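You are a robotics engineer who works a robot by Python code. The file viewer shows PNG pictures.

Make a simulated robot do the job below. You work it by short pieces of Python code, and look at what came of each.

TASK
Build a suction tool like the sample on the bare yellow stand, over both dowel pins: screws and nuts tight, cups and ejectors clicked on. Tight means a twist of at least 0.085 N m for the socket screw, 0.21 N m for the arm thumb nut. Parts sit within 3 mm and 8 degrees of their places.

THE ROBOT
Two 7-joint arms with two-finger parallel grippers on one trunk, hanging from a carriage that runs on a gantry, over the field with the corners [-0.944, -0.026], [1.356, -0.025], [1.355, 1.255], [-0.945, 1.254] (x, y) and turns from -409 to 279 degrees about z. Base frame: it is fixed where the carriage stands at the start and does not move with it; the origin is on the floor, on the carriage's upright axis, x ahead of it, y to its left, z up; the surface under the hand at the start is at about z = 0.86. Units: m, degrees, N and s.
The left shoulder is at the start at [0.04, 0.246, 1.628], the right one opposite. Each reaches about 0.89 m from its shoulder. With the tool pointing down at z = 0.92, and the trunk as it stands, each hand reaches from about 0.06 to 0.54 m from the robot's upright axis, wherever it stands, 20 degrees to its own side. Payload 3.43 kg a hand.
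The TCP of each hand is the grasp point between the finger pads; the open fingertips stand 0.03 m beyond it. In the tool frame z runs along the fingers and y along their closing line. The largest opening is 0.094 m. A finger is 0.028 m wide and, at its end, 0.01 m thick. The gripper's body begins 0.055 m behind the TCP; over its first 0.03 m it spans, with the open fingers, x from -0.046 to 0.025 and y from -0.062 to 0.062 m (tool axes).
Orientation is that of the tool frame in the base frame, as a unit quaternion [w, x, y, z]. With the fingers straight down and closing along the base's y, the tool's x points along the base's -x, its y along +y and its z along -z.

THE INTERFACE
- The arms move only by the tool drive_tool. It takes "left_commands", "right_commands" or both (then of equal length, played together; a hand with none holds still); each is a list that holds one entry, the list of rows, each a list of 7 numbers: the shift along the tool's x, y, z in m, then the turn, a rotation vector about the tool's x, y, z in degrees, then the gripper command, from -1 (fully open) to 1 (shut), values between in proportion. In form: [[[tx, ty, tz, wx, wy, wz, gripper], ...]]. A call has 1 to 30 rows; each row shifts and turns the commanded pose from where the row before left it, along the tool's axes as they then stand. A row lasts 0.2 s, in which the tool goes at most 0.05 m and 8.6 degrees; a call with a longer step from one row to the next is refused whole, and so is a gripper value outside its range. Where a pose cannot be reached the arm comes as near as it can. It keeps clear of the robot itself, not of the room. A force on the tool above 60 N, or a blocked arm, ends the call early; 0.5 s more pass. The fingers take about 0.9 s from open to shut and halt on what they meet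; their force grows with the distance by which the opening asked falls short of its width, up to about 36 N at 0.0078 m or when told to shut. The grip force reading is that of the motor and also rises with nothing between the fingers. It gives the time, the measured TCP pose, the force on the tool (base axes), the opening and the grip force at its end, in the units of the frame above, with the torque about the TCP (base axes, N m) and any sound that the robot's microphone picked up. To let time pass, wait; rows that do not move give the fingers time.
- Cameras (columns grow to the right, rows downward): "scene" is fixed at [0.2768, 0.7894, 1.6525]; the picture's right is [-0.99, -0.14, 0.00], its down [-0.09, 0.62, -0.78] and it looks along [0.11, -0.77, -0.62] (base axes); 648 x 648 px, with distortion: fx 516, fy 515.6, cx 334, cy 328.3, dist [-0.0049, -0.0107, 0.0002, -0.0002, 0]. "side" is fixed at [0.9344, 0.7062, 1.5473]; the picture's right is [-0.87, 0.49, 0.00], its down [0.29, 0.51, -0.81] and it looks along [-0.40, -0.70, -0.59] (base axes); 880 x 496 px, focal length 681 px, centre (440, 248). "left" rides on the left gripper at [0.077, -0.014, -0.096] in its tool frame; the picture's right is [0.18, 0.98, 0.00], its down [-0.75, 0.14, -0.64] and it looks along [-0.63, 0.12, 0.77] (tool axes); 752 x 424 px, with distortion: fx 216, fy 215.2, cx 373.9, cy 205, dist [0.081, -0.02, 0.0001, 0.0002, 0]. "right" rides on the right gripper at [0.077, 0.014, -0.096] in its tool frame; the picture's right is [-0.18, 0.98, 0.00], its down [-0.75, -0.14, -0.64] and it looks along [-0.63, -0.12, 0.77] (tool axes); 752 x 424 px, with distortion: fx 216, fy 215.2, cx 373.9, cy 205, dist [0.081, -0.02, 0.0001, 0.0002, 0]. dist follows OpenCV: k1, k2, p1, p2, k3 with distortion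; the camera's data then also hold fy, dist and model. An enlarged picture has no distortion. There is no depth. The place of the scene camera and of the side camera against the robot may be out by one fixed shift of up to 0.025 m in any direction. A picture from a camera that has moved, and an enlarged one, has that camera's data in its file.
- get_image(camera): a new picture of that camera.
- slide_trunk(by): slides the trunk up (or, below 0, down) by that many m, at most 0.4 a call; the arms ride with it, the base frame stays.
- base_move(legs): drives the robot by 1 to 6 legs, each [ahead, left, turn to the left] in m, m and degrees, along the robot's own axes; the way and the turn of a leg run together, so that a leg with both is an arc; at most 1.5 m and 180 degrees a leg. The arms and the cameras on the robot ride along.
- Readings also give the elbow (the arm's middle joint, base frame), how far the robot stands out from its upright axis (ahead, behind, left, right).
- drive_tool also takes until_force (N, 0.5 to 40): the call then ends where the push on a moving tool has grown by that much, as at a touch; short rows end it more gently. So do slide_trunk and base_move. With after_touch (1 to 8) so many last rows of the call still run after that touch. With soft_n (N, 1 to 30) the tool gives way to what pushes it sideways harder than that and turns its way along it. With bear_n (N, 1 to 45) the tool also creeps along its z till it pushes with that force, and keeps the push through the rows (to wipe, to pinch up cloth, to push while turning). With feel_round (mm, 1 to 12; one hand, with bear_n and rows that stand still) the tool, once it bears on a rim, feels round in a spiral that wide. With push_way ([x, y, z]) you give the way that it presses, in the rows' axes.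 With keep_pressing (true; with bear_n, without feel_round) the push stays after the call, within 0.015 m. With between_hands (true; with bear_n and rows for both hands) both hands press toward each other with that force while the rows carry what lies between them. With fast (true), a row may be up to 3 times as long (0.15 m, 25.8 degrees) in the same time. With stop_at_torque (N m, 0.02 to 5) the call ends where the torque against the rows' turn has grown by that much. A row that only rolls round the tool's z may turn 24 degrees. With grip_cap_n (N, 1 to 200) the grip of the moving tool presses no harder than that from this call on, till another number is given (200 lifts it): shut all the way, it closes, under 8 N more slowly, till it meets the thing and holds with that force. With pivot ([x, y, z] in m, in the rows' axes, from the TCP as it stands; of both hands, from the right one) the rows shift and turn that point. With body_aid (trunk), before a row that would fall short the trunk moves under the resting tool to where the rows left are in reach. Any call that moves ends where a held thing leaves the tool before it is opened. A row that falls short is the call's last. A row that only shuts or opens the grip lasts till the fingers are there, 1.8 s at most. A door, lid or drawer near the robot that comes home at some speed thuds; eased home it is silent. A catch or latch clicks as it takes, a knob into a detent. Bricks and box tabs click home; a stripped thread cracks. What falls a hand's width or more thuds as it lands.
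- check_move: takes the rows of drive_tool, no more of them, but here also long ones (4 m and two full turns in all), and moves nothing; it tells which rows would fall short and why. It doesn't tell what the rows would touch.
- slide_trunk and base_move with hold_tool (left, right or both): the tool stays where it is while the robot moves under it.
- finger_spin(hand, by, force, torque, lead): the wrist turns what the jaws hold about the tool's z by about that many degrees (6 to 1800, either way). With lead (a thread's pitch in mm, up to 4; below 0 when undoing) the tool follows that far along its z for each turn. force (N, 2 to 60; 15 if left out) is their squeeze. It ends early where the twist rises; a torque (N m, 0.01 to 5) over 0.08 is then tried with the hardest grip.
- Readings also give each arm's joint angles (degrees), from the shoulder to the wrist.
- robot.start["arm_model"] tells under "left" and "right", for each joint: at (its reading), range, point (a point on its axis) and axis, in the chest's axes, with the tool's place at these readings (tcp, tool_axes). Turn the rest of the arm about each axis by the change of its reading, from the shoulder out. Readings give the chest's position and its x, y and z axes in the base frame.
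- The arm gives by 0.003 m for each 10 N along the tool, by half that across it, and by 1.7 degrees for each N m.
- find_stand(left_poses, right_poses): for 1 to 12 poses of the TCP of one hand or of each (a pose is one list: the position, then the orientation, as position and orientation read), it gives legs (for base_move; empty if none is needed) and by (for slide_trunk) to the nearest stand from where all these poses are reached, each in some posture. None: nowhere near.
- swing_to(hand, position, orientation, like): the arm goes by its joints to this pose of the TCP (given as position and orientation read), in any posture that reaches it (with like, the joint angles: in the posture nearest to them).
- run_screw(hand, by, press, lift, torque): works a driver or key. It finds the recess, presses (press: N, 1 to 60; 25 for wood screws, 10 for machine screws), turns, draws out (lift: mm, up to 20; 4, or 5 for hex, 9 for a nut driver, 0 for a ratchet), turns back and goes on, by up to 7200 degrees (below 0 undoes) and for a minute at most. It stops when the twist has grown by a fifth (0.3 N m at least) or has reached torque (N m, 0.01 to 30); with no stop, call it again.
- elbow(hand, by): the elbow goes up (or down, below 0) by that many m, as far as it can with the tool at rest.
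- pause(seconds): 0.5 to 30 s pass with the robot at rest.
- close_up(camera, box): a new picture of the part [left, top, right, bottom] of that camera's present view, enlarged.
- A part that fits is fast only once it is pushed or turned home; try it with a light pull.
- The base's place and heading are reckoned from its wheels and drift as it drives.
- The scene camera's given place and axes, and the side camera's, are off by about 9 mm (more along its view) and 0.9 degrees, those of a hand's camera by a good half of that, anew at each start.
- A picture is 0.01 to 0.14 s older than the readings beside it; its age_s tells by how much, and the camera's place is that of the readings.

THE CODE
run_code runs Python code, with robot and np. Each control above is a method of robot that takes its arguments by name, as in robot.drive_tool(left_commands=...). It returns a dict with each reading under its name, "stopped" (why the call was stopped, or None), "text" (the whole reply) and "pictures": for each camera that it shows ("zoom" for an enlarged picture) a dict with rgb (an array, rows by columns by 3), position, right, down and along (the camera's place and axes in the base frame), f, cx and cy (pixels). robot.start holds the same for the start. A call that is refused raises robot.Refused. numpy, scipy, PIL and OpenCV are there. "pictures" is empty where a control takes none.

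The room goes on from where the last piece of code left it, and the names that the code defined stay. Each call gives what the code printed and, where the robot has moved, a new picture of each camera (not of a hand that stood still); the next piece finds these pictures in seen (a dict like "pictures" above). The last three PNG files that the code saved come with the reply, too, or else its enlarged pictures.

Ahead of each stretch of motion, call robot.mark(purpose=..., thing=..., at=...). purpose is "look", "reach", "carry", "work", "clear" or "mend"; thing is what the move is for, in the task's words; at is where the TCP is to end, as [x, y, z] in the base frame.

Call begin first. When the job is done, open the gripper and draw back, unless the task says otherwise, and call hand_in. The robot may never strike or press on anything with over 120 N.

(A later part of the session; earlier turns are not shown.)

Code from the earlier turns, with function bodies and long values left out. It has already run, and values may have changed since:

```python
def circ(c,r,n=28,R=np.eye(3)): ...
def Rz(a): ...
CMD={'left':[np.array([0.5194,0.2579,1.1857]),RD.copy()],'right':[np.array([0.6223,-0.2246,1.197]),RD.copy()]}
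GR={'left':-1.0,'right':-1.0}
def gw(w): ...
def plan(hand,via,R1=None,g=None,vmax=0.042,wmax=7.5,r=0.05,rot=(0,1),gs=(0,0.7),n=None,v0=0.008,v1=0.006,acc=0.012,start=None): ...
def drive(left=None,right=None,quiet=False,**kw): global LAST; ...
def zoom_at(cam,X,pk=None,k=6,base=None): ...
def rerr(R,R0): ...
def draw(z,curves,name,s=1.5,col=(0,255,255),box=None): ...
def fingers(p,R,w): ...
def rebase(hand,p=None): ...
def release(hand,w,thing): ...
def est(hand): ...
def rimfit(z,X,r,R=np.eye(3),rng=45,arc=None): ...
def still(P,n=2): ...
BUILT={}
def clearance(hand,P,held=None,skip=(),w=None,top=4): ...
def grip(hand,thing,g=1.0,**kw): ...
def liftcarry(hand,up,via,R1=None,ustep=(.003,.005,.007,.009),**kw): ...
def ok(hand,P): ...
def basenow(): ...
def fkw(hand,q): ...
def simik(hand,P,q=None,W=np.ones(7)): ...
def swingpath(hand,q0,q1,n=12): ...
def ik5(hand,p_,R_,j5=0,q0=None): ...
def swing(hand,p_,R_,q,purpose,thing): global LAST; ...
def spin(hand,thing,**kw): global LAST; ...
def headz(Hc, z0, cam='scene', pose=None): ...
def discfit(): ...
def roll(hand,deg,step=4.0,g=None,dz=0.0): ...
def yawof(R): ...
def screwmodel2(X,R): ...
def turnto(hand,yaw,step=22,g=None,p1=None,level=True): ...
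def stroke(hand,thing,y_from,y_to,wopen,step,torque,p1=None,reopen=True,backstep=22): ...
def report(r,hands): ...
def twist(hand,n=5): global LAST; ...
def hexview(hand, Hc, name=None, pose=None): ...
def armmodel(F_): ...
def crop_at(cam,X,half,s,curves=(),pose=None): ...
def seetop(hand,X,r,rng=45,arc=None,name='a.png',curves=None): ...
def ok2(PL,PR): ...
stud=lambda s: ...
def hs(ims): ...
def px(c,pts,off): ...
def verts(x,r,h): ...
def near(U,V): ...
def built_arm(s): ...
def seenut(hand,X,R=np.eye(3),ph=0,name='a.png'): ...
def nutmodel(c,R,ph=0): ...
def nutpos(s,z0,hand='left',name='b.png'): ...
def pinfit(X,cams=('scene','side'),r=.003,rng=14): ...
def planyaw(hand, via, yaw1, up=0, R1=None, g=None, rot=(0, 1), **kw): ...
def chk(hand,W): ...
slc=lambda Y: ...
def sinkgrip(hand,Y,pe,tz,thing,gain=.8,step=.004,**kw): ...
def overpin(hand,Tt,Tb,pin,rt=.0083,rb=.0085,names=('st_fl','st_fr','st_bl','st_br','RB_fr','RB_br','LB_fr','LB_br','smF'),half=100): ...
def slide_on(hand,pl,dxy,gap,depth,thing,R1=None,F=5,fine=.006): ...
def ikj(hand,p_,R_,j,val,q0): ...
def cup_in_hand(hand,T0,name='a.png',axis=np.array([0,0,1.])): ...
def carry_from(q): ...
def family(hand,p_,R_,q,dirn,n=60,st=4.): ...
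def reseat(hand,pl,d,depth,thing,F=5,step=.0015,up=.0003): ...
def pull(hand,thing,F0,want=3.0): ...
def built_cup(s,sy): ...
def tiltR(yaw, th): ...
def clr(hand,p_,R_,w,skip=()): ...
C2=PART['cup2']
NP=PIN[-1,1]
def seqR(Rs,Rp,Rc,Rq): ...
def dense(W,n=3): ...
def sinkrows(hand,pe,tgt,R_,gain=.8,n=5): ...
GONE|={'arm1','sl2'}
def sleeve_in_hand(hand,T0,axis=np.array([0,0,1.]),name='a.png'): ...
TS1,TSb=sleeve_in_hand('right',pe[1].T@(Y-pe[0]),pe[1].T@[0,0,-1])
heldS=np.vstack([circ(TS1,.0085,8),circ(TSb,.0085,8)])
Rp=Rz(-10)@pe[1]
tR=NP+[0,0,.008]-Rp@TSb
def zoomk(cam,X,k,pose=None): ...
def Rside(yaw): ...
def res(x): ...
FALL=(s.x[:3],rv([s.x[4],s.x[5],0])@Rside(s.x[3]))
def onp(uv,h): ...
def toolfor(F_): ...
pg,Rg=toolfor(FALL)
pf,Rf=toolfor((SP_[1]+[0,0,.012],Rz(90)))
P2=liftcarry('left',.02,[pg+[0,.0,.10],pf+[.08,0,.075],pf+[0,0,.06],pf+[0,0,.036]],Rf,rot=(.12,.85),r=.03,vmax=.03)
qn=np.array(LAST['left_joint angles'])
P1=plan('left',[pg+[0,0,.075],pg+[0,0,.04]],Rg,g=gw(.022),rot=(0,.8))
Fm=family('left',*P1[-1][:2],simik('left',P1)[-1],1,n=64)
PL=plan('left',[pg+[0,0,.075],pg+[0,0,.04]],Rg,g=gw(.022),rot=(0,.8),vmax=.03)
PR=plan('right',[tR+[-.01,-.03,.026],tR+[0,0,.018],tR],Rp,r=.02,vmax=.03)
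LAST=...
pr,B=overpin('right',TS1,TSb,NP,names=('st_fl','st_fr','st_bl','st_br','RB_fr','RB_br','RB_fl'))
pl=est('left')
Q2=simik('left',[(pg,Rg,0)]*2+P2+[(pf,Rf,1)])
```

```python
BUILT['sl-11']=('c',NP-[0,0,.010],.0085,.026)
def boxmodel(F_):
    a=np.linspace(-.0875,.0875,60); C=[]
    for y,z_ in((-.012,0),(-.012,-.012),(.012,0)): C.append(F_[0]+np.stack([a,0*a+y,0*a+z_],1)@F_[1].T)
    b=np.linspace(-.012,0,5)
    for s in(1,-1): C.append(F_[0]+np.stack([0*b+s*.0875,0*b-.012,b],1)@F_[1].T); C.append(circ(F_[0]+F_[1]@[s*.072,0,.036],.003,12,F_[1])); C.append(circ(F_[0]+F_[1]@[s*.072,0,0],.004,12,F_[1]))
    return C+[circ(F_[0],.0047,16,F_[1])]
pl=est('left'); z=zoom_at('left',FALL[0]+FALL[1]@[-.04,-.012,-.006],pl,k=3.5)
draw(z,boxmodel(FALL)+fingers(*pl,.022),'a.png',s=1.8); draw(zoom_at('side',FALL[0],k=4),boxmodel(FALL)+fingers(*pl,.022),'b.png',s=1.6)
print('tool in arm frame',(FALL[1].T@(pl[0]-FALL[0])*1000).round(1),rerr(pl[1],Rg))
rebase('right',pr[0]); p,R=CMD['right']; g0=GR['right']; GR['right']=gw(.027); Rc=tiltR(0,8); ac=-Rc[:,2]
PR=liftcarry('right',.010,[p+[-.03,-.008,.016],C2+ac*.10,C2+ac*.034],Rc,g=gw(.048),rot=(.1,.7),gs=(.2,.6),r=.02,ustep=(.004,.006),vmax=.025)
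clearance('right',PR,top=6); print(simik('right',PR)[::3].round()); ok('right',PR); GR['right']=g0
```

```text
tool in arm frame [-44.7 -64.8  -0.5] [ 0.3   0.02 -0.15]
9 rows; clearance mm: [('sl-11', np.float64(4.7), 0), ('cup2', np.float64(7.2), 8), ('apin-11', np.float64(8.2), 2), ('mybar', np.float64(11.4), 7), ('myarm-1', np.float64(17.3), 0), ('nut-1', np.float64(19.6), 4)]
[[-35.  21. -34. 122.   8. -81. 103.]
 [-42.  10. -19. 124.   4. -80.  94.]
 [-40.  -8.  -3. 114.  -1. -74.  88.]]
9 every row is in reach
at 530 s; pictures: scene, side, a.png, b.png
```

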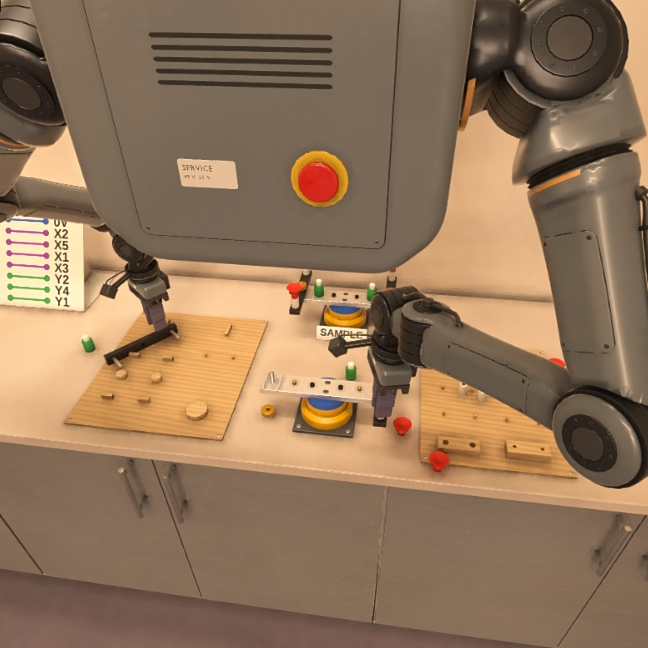

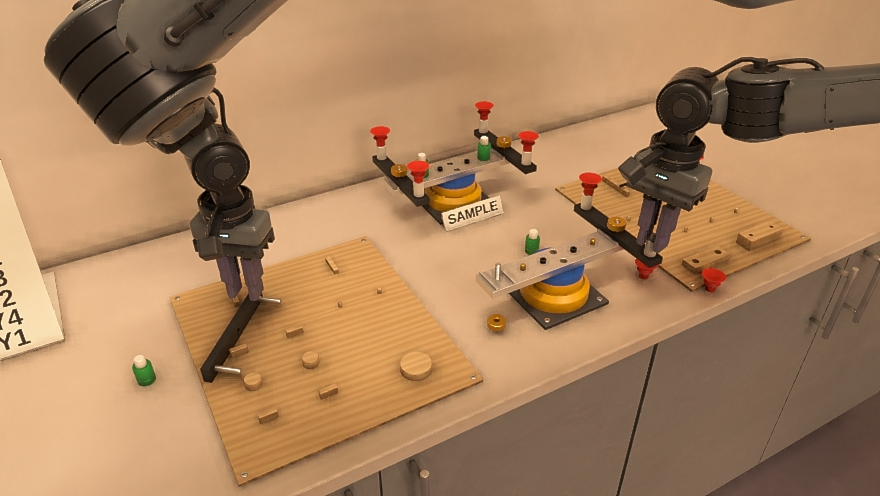

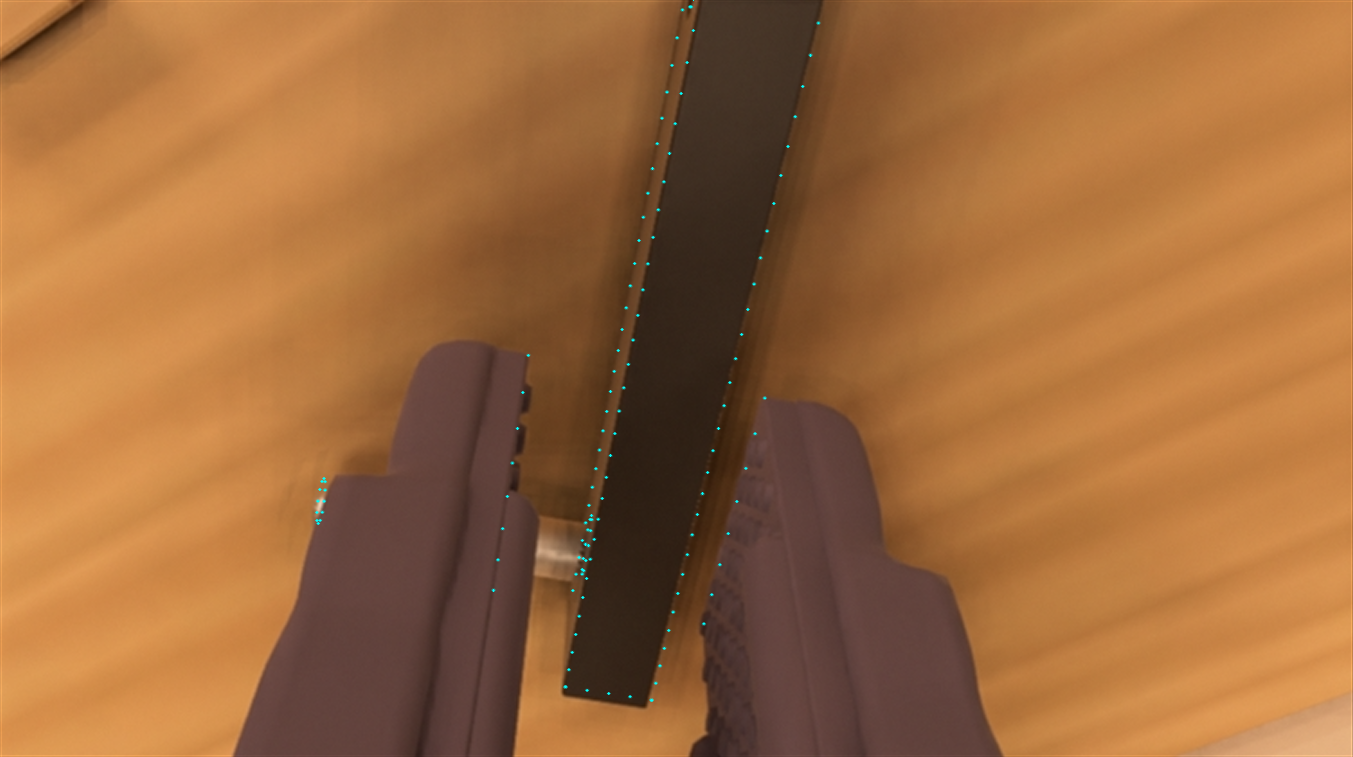

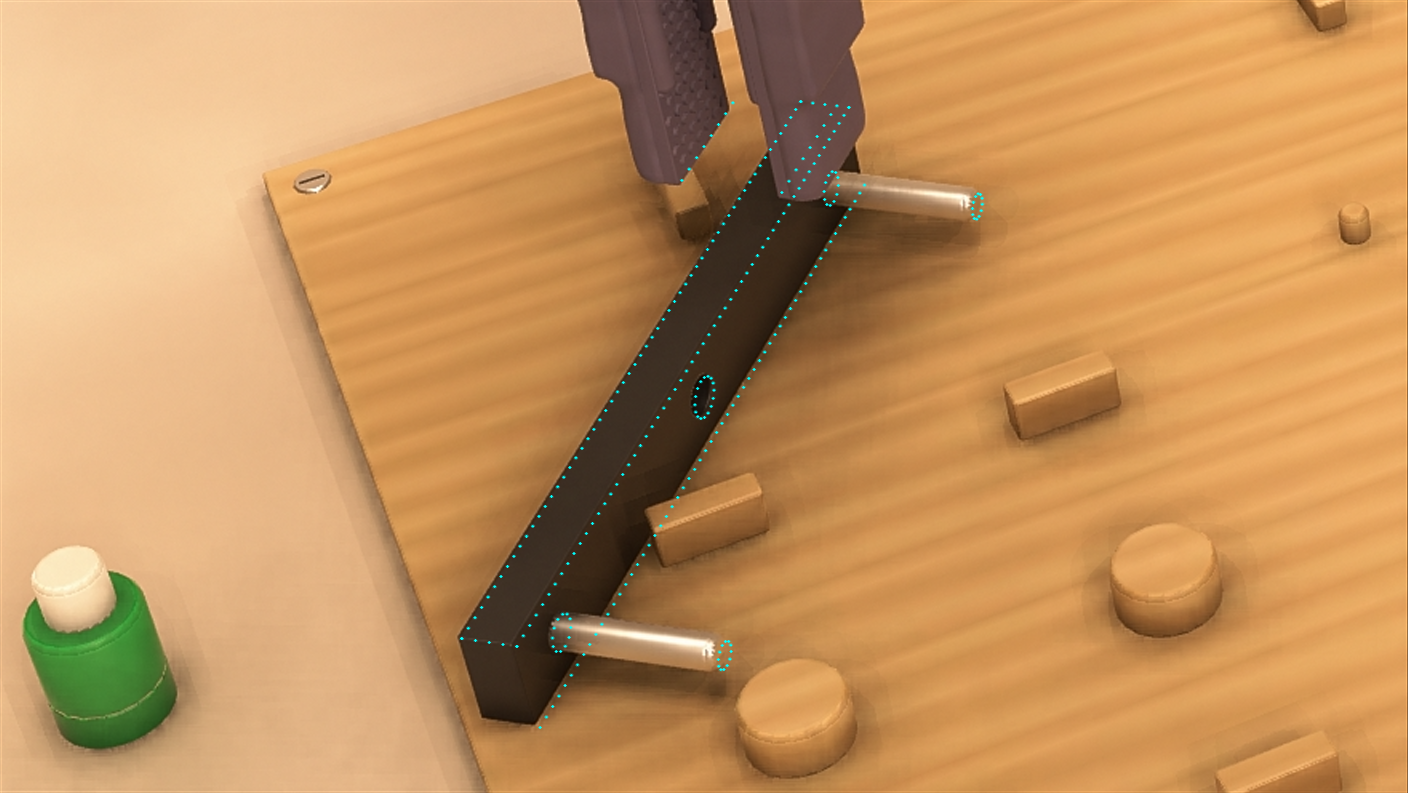

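```python
release('right',.027,'white sleeve')
FALL=(FALL[0]+FALL[1]@[-.0005,0,-.0003],FALL[1]); pg,Rg=toolfor(FALL)
CMD['left']=[pl[0].copy(),pl[1].copy()]; PL=plan('left',[pg+[0,0,.03],pg+[0,0,.021]],Rg,vmax=.006,r=.005)
robot.mark(purpose='reach',thing='suction cup 2 (right hand); fallen black arm (left hand)',at=[round(float(x),4) for x in C2+ac*.02])
drive(left=PL,right=still(PR,1))
cupc=lambda Y:[circ(Y-[0,0,.013],.013),circ(Y-[0,0,.028],.0075)]
Y,pe=seetop('right',C2,.018,curves=cupc); print('cup in tool',(pe[1].T@(Y-pe[0])*1000).round(2))
pl=est('left'); z=zoom_at('left',FALL[0]+FALL[1]@[-.04,-.012,-.006],pl,k=3.5); draw(z,boxmodel(FALL)+fingers(*pl,.022),'b.png',s=1.6)
print('tool in arm frame',(FALL[1].T@(pl[0]-FALL[0])*1000).round(1),rerr(pl[1],Rg))
```

```text
right pos [0.2935 0.1559 0.9923] err [-1.2  1.   1.3] [-0.28 -0.15  0.15] F [0.44, -0.62, -0.17] T [0.01, 0.0, 0.02] w 0.0265 ff 0.1 q [-35, 21, -34, 122, 8, -80, 103]
t 531.2 chest [ 0.  -0.1  3.1] []
left pos [ 0.8349 -0.0916  0.9227] err [ 1.7  0.5 -1.5] [ 0.26  0.01 -0.16] F [0.5, -0.2, -0.4] T [-0.01, -0.02, -0.02] w 0.0219 ff 0.0 q [25, 50, -53, 70, -57, -26, 49]
right pos [0.2486 0.1177 0.9226] err [-0.   0.1  1.7] [ 0.14 -0.15 -0.26] F [-0.4, 0.3, -0.2] T [0.03, 0.0, 0.0] w 0.0486 ff 0.0 q [-38, -8, -2, 108, 0, -70, 87]
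t 533.4 chest [ 0.1 -0.1  3.1] []
top vs model [-0.13 -0.19  0.  ] vs tcp [  5.32  -0.09 -35.24] 0.69 0.65 | est-cmd [-0.72 -0.1   1.57] [ 0.13 -0.13 -0.21]
cup in tool [ 0.28  0.15 35.64]
tool in arm frame [-44.4 -47.   -7.6] [ 0.26  0.03 -0.09]
at 533 s; pictures: scene, right, left, side, a.png, b.png
```

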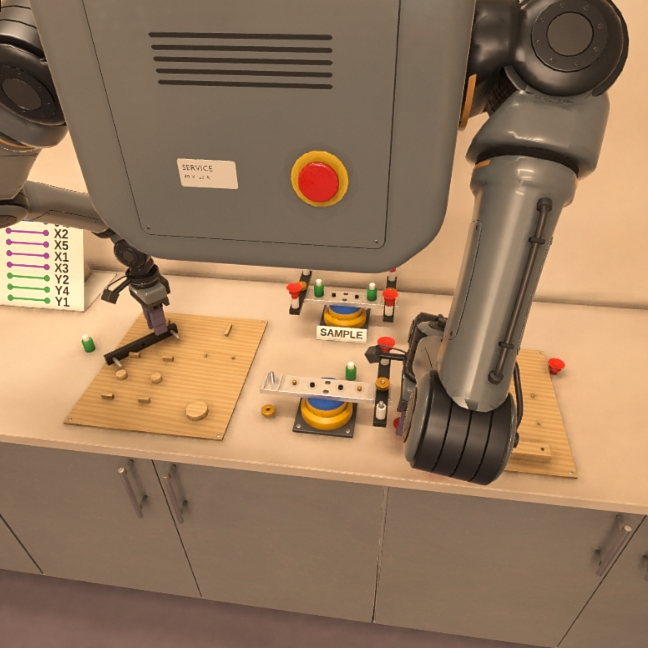

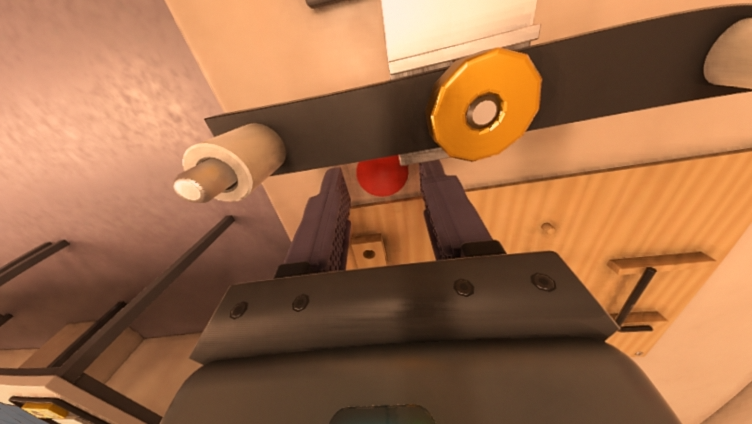

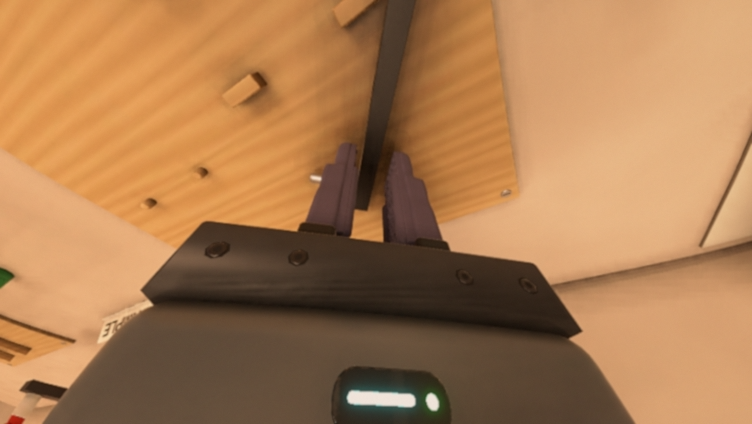

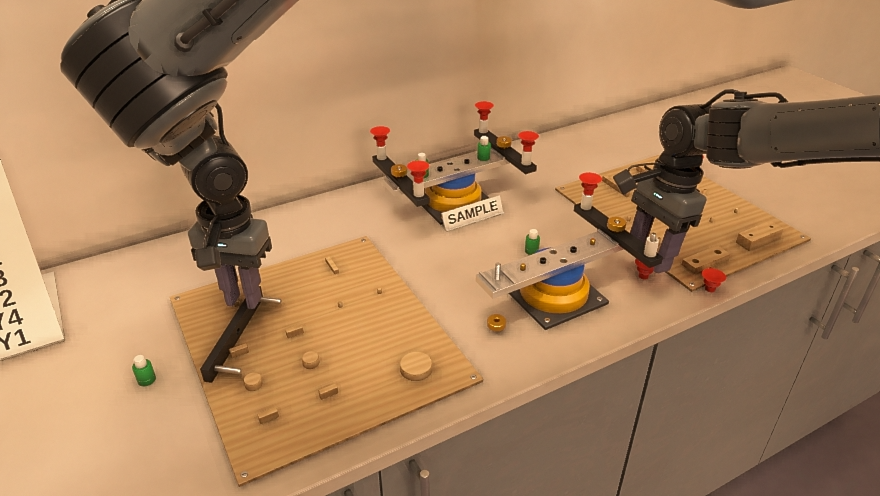

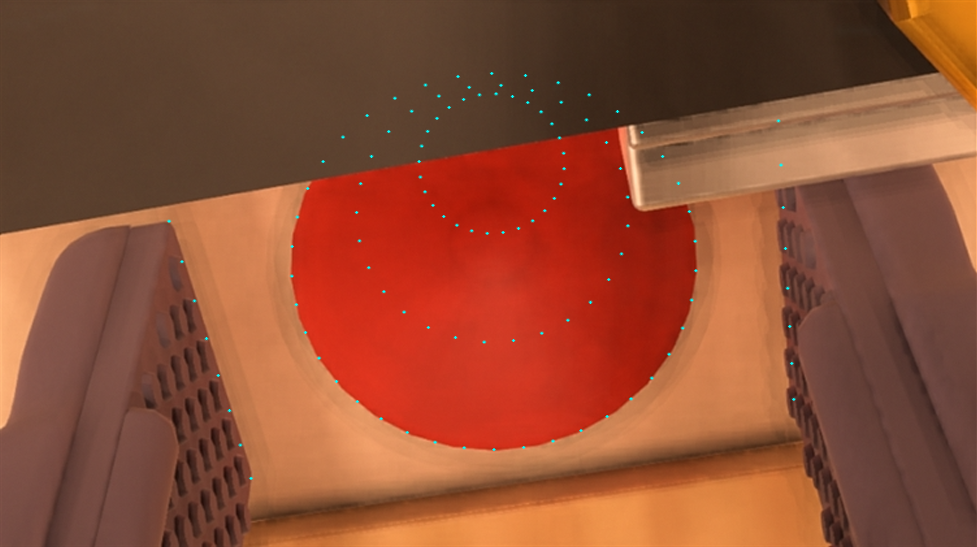

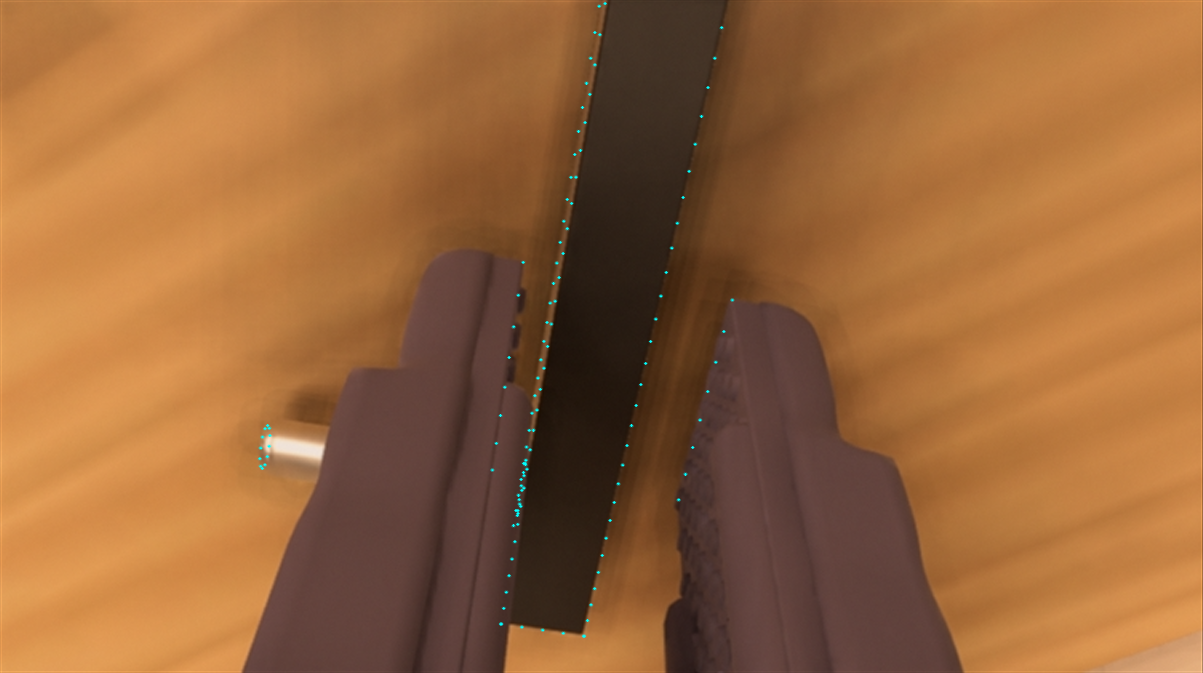

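```python
PL=sinkrows('left',pl,pg+FALL[1]@[0,.001,-.0003],Rg,n=7); PR=sinkrows('right',pe,Y+ac*.0195,Rc)
robot.mark(purpose='reach',thing='suction cup 2 (right hand); fallen black arm (left hand)',at=[round(float(x),4) for x in PR[-1][0]])
r=drive(left=still(PL,1),right=PR,until_force=4)
Y,pe=seetop('right',Y,.018,curves=cupc); tc=pe[1].T@(Y-pe[0]); print('cup in tool',(tc*1000).round(2))
pl=est('left'); z=zoom_at('left',FALL[0]+FALL[1]@[-.04,-.012,-.006],pl,k=3.5); draw(z,boxmodel(FALL)+fingers(*pl,.022),'b.png',s=1.6)
print('tool in arm frame',(FALL[1].T@(pl[0]-FALL[0])*1000).round(1),rerr(pl[1],Rg))
```

```text
left pos [ 0.8335 -0.0907  0.9012] err [-0.2  1.7 -1. ] [ 0.16  0.   -0.25] F [-0.5, -0.4, -1.1] T [0.02, 0.02, -0.02] w 0.0219 ff 0.0 q [24, 47, -54, 65, -53, -26, 46]
right pos [0.2513 0.1187 0.9056] err [ 0.8  1.3 -0.9] [-0.23 -0.28  0.08] F [1.3, 0.2, -0.2] T [0.02, 0.02, -0.01] w 0.0486 ff 0.1 q [-38, -8, -3, 105, -1, -67, 88]
t 535.2 chest [ 0.1 -0.1  3.3] []
top vs model [-0.12  0.48  0.  ] vs tcp [  2.86  -0.98 -18.54] 0.52 0.3 | est-cmd [-0.2   1.45 -0.76] [-0.18 -0.27  0.07]
cup in tool [ 0.2   0.89 18.76]
tool in arm frame [-44.6 -23.7  -5.7] [-0.18 -0.11  0.04]
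at 535 s; pictures: scene, right, left, side, a.png, b.png
```

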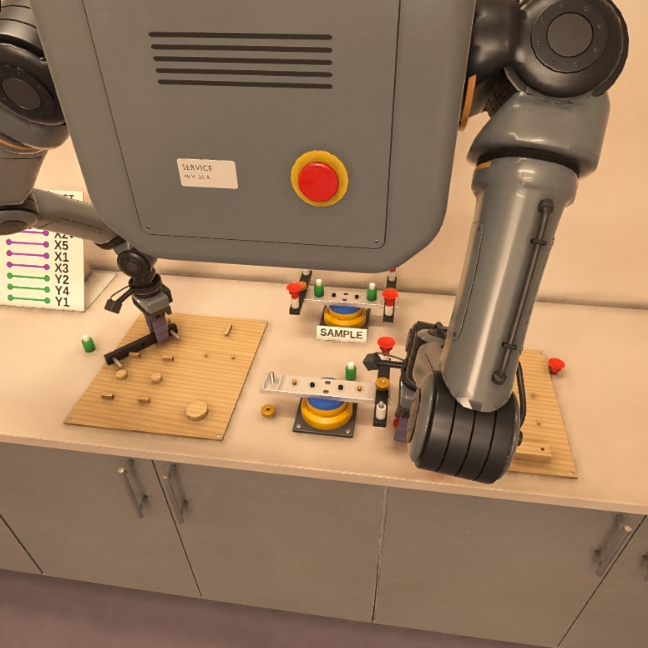

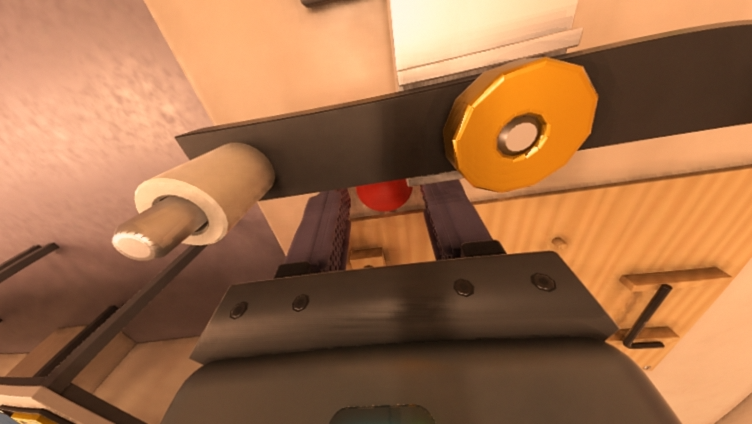

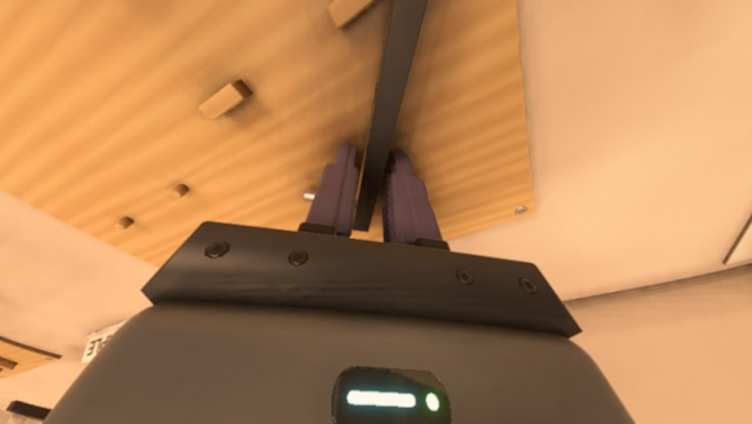

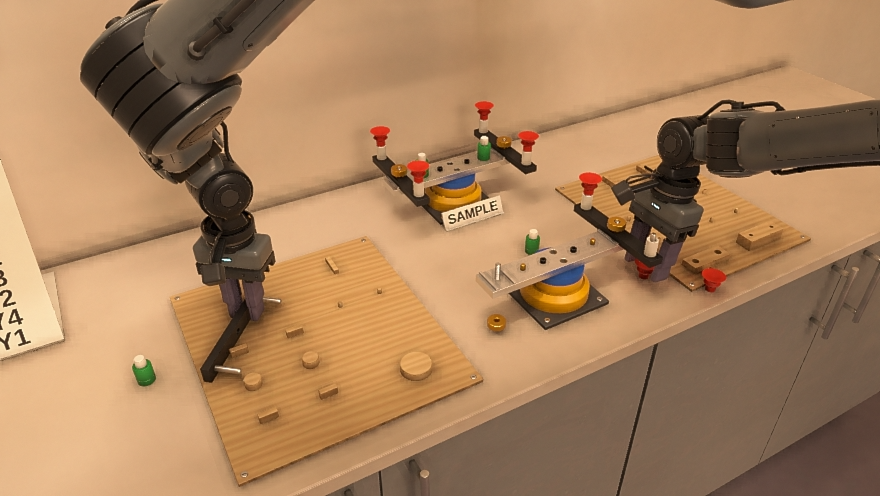

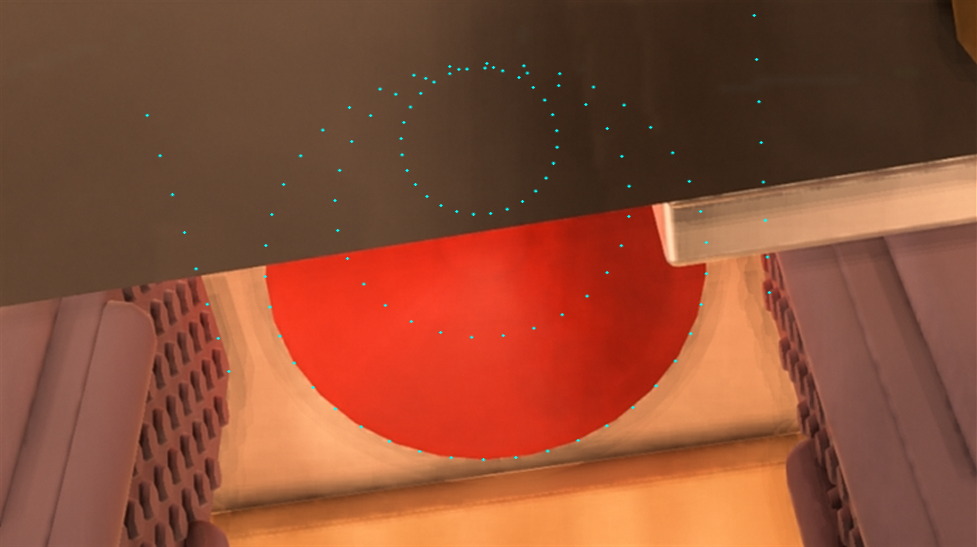

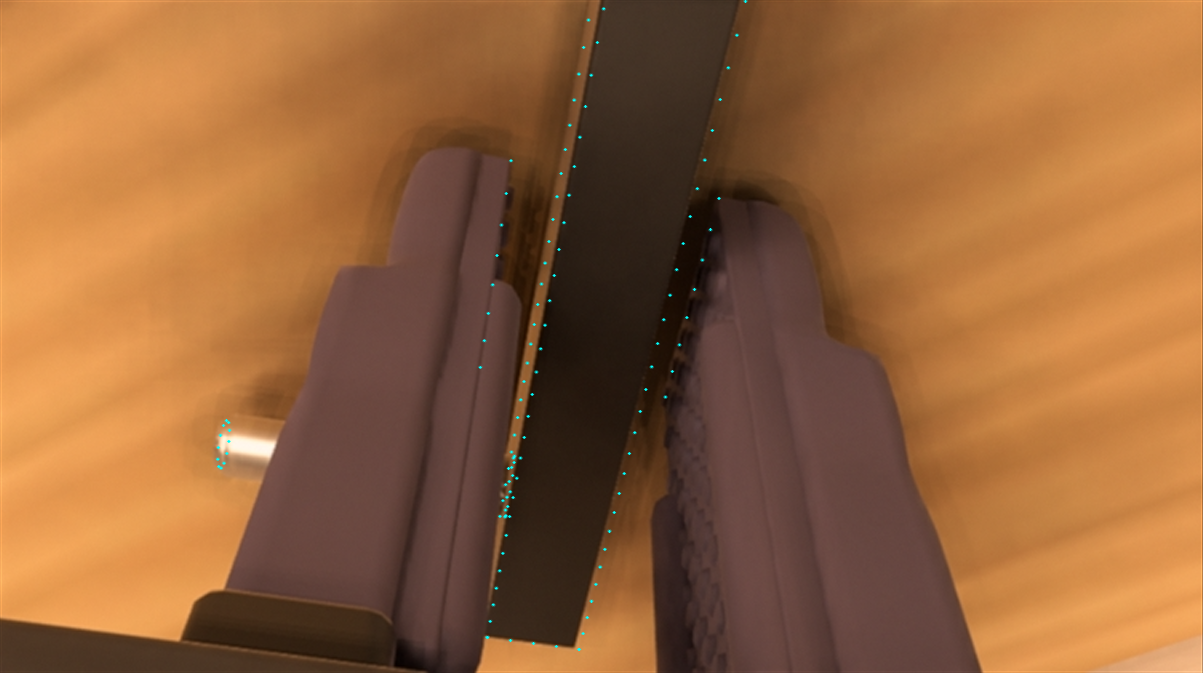

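```python
pR,RR=CMD['right']; pR=pR+RR@[0,.0007,0]; pL,RL=CMD['left']
robot.mark(purpose='reach',thing='suction cup 2 (right hand); fallen black arm (left hand)',at=[round(float(x),4) for x in pR])
drive(left=[(pL,RL,GR['left'])]*2+[(pL,RL,1.0)],right=[(pR,RR,gw(.044))]*2+[(pR,RR,1.0)])
GONE|={'arm1','cup2'}
pe=est('right'); pl=est('left'); axc=pe[1].T@[0,0,-1]; TC=pe[1].T@(Y-pe[0]); TC[1]=0; TCb=TC+axc*.028
OFF=FALL[1].T@(pl[0]-FALL[0]); OFF[2]=-.006; RTA=FALL[1].T@pl[1]; print(OFF,RTA.round(3))
heldC=np.vstack([circ(TC,.018,16),circ(TC+axc*.013,.013,12),circ(TCb,.0075,8)])
CMD['right']=[pe[0].copy(),pe[1].copy()]; CMD['left']=[pl[0].copy(),pl[1].copy()]
Rq=Rz(15)@pe[1]; tR=NP+[0,0,.008]-Rq@TCb
PR=liftcarry('right',.012,[pe[0]+ac*.135,tR+[-.012,-.008,.018],tR],Rq,rot=(.5,.95),r=.025,vmax=.03)
PL=[(pl[0]+[0,0,z_],pl[1],1.0) for z_ in(.002,.005,.009,.014,.02,.026,.03)]
c=clearance('right',PR,held=heldC,w=.034,top=5)
if ok2(PL,PR):
    robot.mark(purpose='carry',thing='suction cup 2 (right hand); black arm lifted (left hand)',at=[round(float(x),4) for x in tR])
    r=drive(left=PL,right=still(PR,1))
    pl=est('left'); HA=(pl[0]-pl[1]@RTA.T@OFF,pl[1]@RTA.T); draw(zoom_at('side',HA[0],k=4),boxmodel(HA),'c.png',s=1.6)
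    TC,TCb=cup_in_hand('right',TC,axis=axc)
    pr,B=overpin('right',TC,TCb,NP,rt=.018,rb=.0077,names=('st_fl','st_fr','st_bl','st_br','RB_fr','RB_br','RB_fl'))
```

```text
left pos [ 0.8329 -0.0912  0.9015] err [-0.8  1.2 -0.7] [0.16 0.   0.16] F [-0.02, 0.23, 0.36] T [-0.01, 0.05, 0.02] w 0.0116 ff 35.4 q [24, 47, -54, 65, -53, -26, 46]
right pos [0.2518 0.1185 0.9051] err [ 1.3  1.8 -1.4] [-0.23 -0.28  0.08] F [-0.05, 0.09, 0.25] T [0.01, -0.03, -0.03] w 0.0334 ff 35.6 q [-38, -8, -3, 105, -1, -67, 88]
t 537.3 chest [ 0.  -0.1  3.3] []
[-0.04497473 -0.02424261 -0.006     ] [[ 1.     0.006 -0.003]
 [ 0.003 -0.001  1.   ]
 [ 0.006 -1.    -0.001]]
11 rows; clearance mm: [('table', np.float64(0.3), 0), ('apin-11', np.float64(8.6), 10), ('mybar', np.float64(9.7), 2), ('nut-1', np.float64(16.3), 0), ('sl-11', np.float64(16.9), 10)]
11 every row is in reach
left pos [ 0.8325 -0.0922  0.9324] err [-0.1 -0.6  0.9] [ 0.04 -0.   -0.06] F [-0.8, -0.3, -1.5] T [-0.05, 0.02, 0.0] w 0.0116 ff 35.8 q [24, 51, -52, 72, -57, -27, 50]
right pos [0.292  0.1528 1.0366] err [-2.  -1.8  1.7] [-0.1   0.19 -0.12] F [-0.1, 0.0, -0.2] T [0.01, -0.01, 0.02] w 0.0334 ff 34.9 q [-44, 11, -22, 130, -1, -84, 99]
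t 540.2 chest [-0.1 -0.1  3.3] []
rim [ 0.06 -0.19 18.23] 0.95 0.44 stem end [-6.36 -1.76 45.59] 0 9
R55 used {'st_fr': 0.0} 
  true [0.2919 0.1527 1.0366] vs read [-0.1 -0.1  0. ] vs cmd [-2.07 -1.9   1.71] [-0.11  0.2  -0.12]
bottom vs pin [-4.8  -1.01  9.71]
at 540 s; pictures: scene, right, left, side, c.png, a.png, b.png
```

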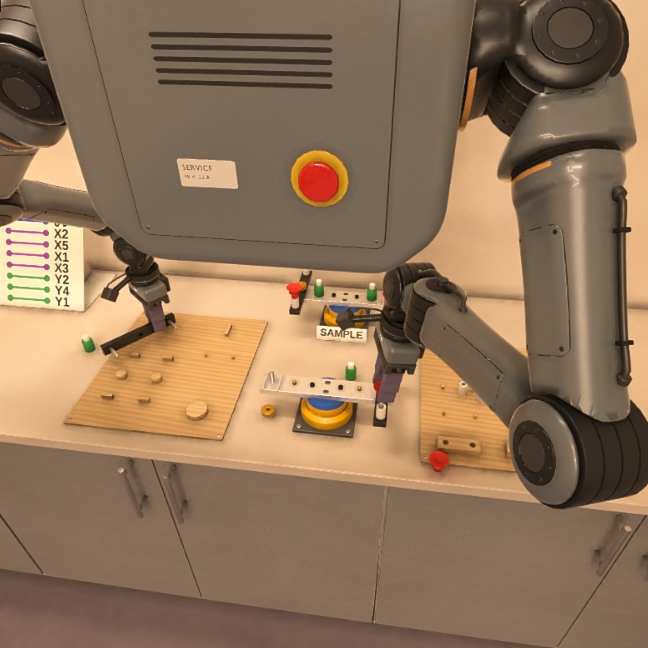

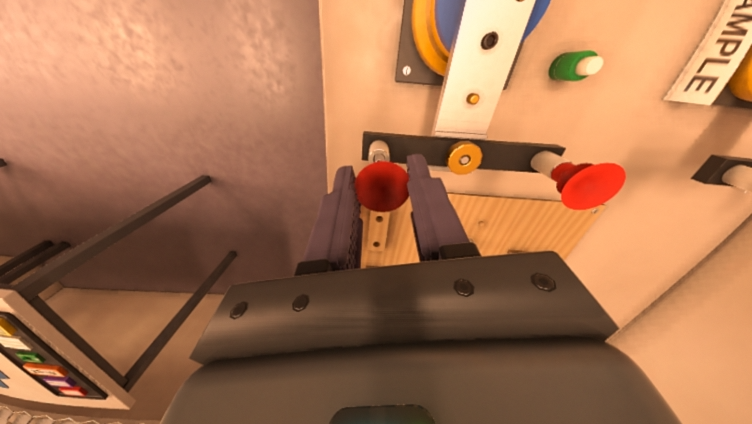

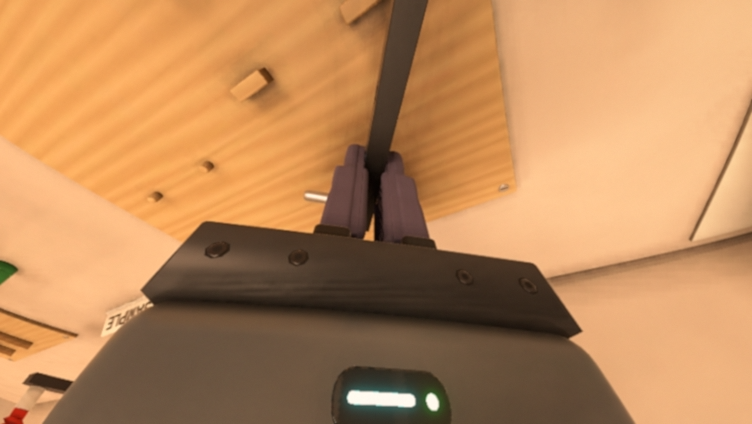

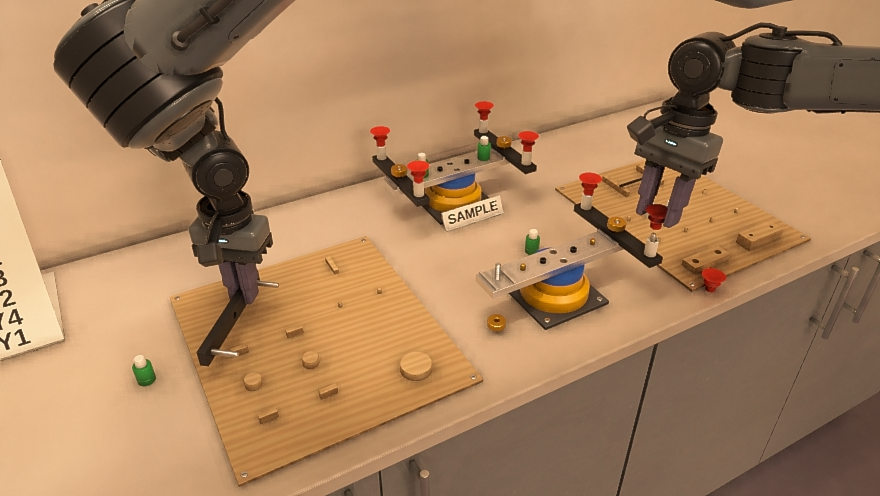

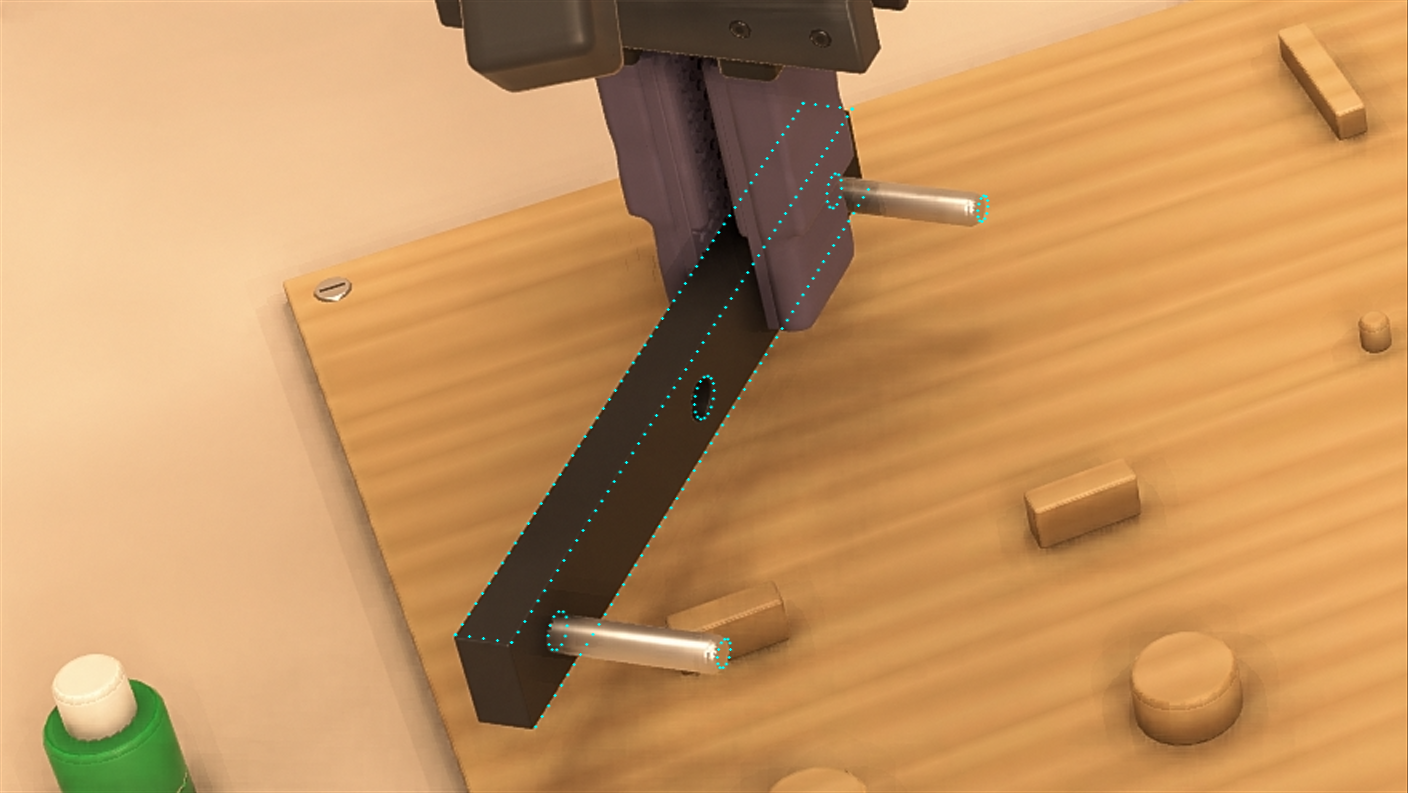

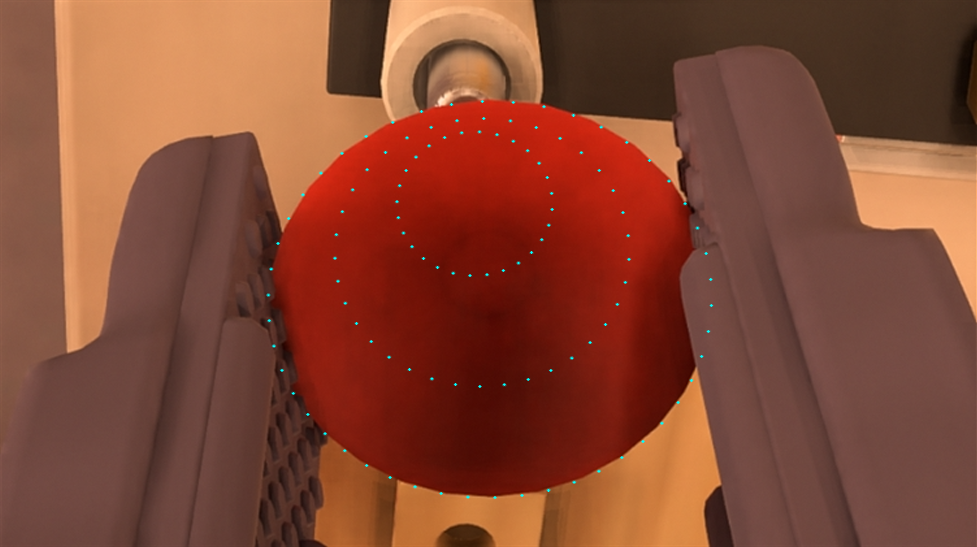

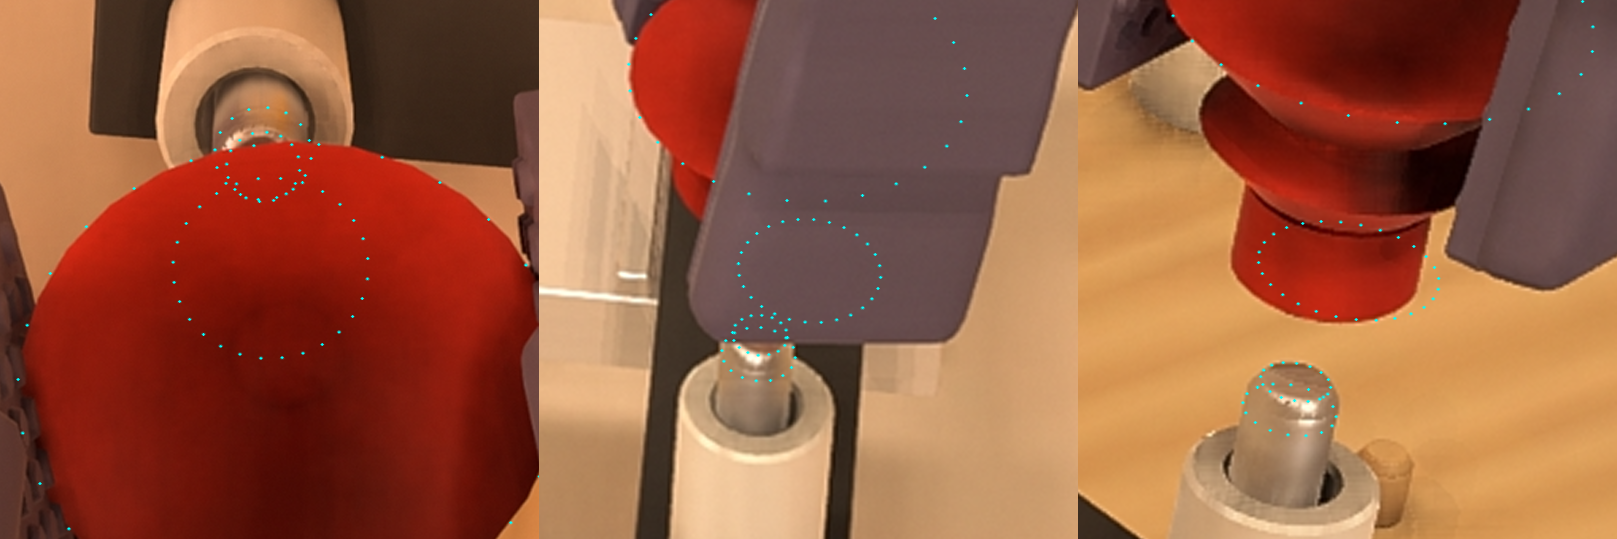

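```python
TCb=TC+axc*.028
pr,B=overpin('right',TC,TCb,NP,rt=.018,rb=.0077,names=('st_fl','st_fr','st_bl','st_br','RB_fr','RB_br','RB_fl'))
def lowarc(z,X,n=48):
    a=np.linspace(0,2*np.pi,n,endpoint=False); o=np.array(z['position'])-X; return np.cos(a-np.arctan2(o[1],o[0]))>-.05
z=zoom_at('side',B); Yb,o_,e_=rimfit(z,B,.0077,rng=12,arc=lowarc(z,B)); print('side: stem vs model',((Yb-B)*1000).round(2),o_,e_)
```

```text
R56 used {'st_fr': 0.0} 
  true [0.2919 0.1527 1.0366] vs read [-0.1 -0.1  0. ] vs cmd [-2.08 -1.9   1.71] [-0.11  0.2  -0.12]
bottom vs pin [-2.05 -1.74  9.7 ]
side: stem vs model [-0.79 -0.32  0.  ] 1.0 0.21257080858220673
at 540 s; pictures: b.png
```

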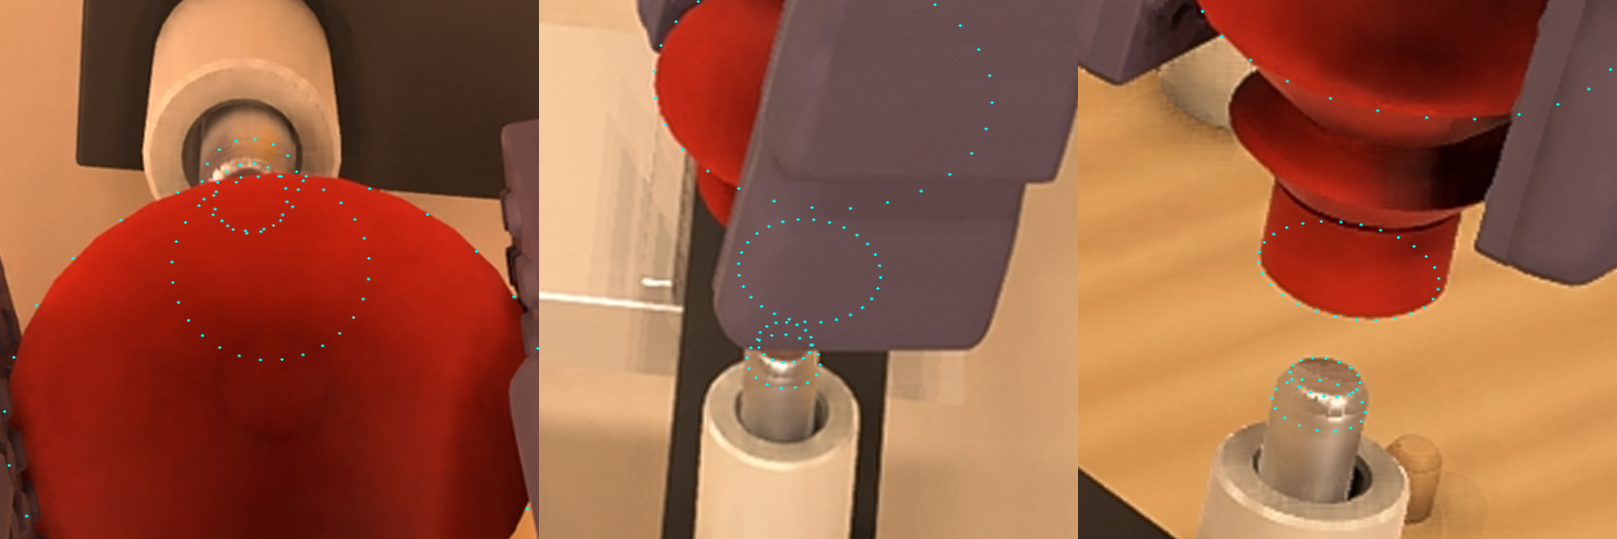

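```python
r=slide_on('right',pr,[.0017,.0013],.0097,.0115,'suction cup 2',None,F=6,fine=.02)
pr,B=overpin('right',TC,TCb,NP,rt=.018,rb=.0077,names=('st_fl','st_fr','st_bl','st_br','RB_fr','RB_br','RB_fl'))
```

```text
STOPPED: stopped in row 10 (right hand): the force on the tool changed by as much as was asked; the commanded pose now lies on the row's line, as far along as 
right pos [0.2932 0.1558 1.0163] err [-0.4  1.8  0.9] [-0.43  0.14 -0.26] F [-2.6, 0.0, -0.2] T [-0.05, 0.04, 0.06] w 0.0334 ff 35.7 q [-43, 12, -23, 126, 0, -81, 100]
t 542.8 chest [-0.3 -0.1  3.3] ['heard: snap']
R57 used {'st_fr': 0.1} 
  true [0.2939 0.1545 1.0164] vs read [ 0.8 -1.3  0.1] vs cmd [0.39 0.48 0.97] [-0.47  0.11 -0.27]
bottom vs pin [  0.11  -0.25 -10.52]
at 543 s; pictures: scene, right, side, b.png
```

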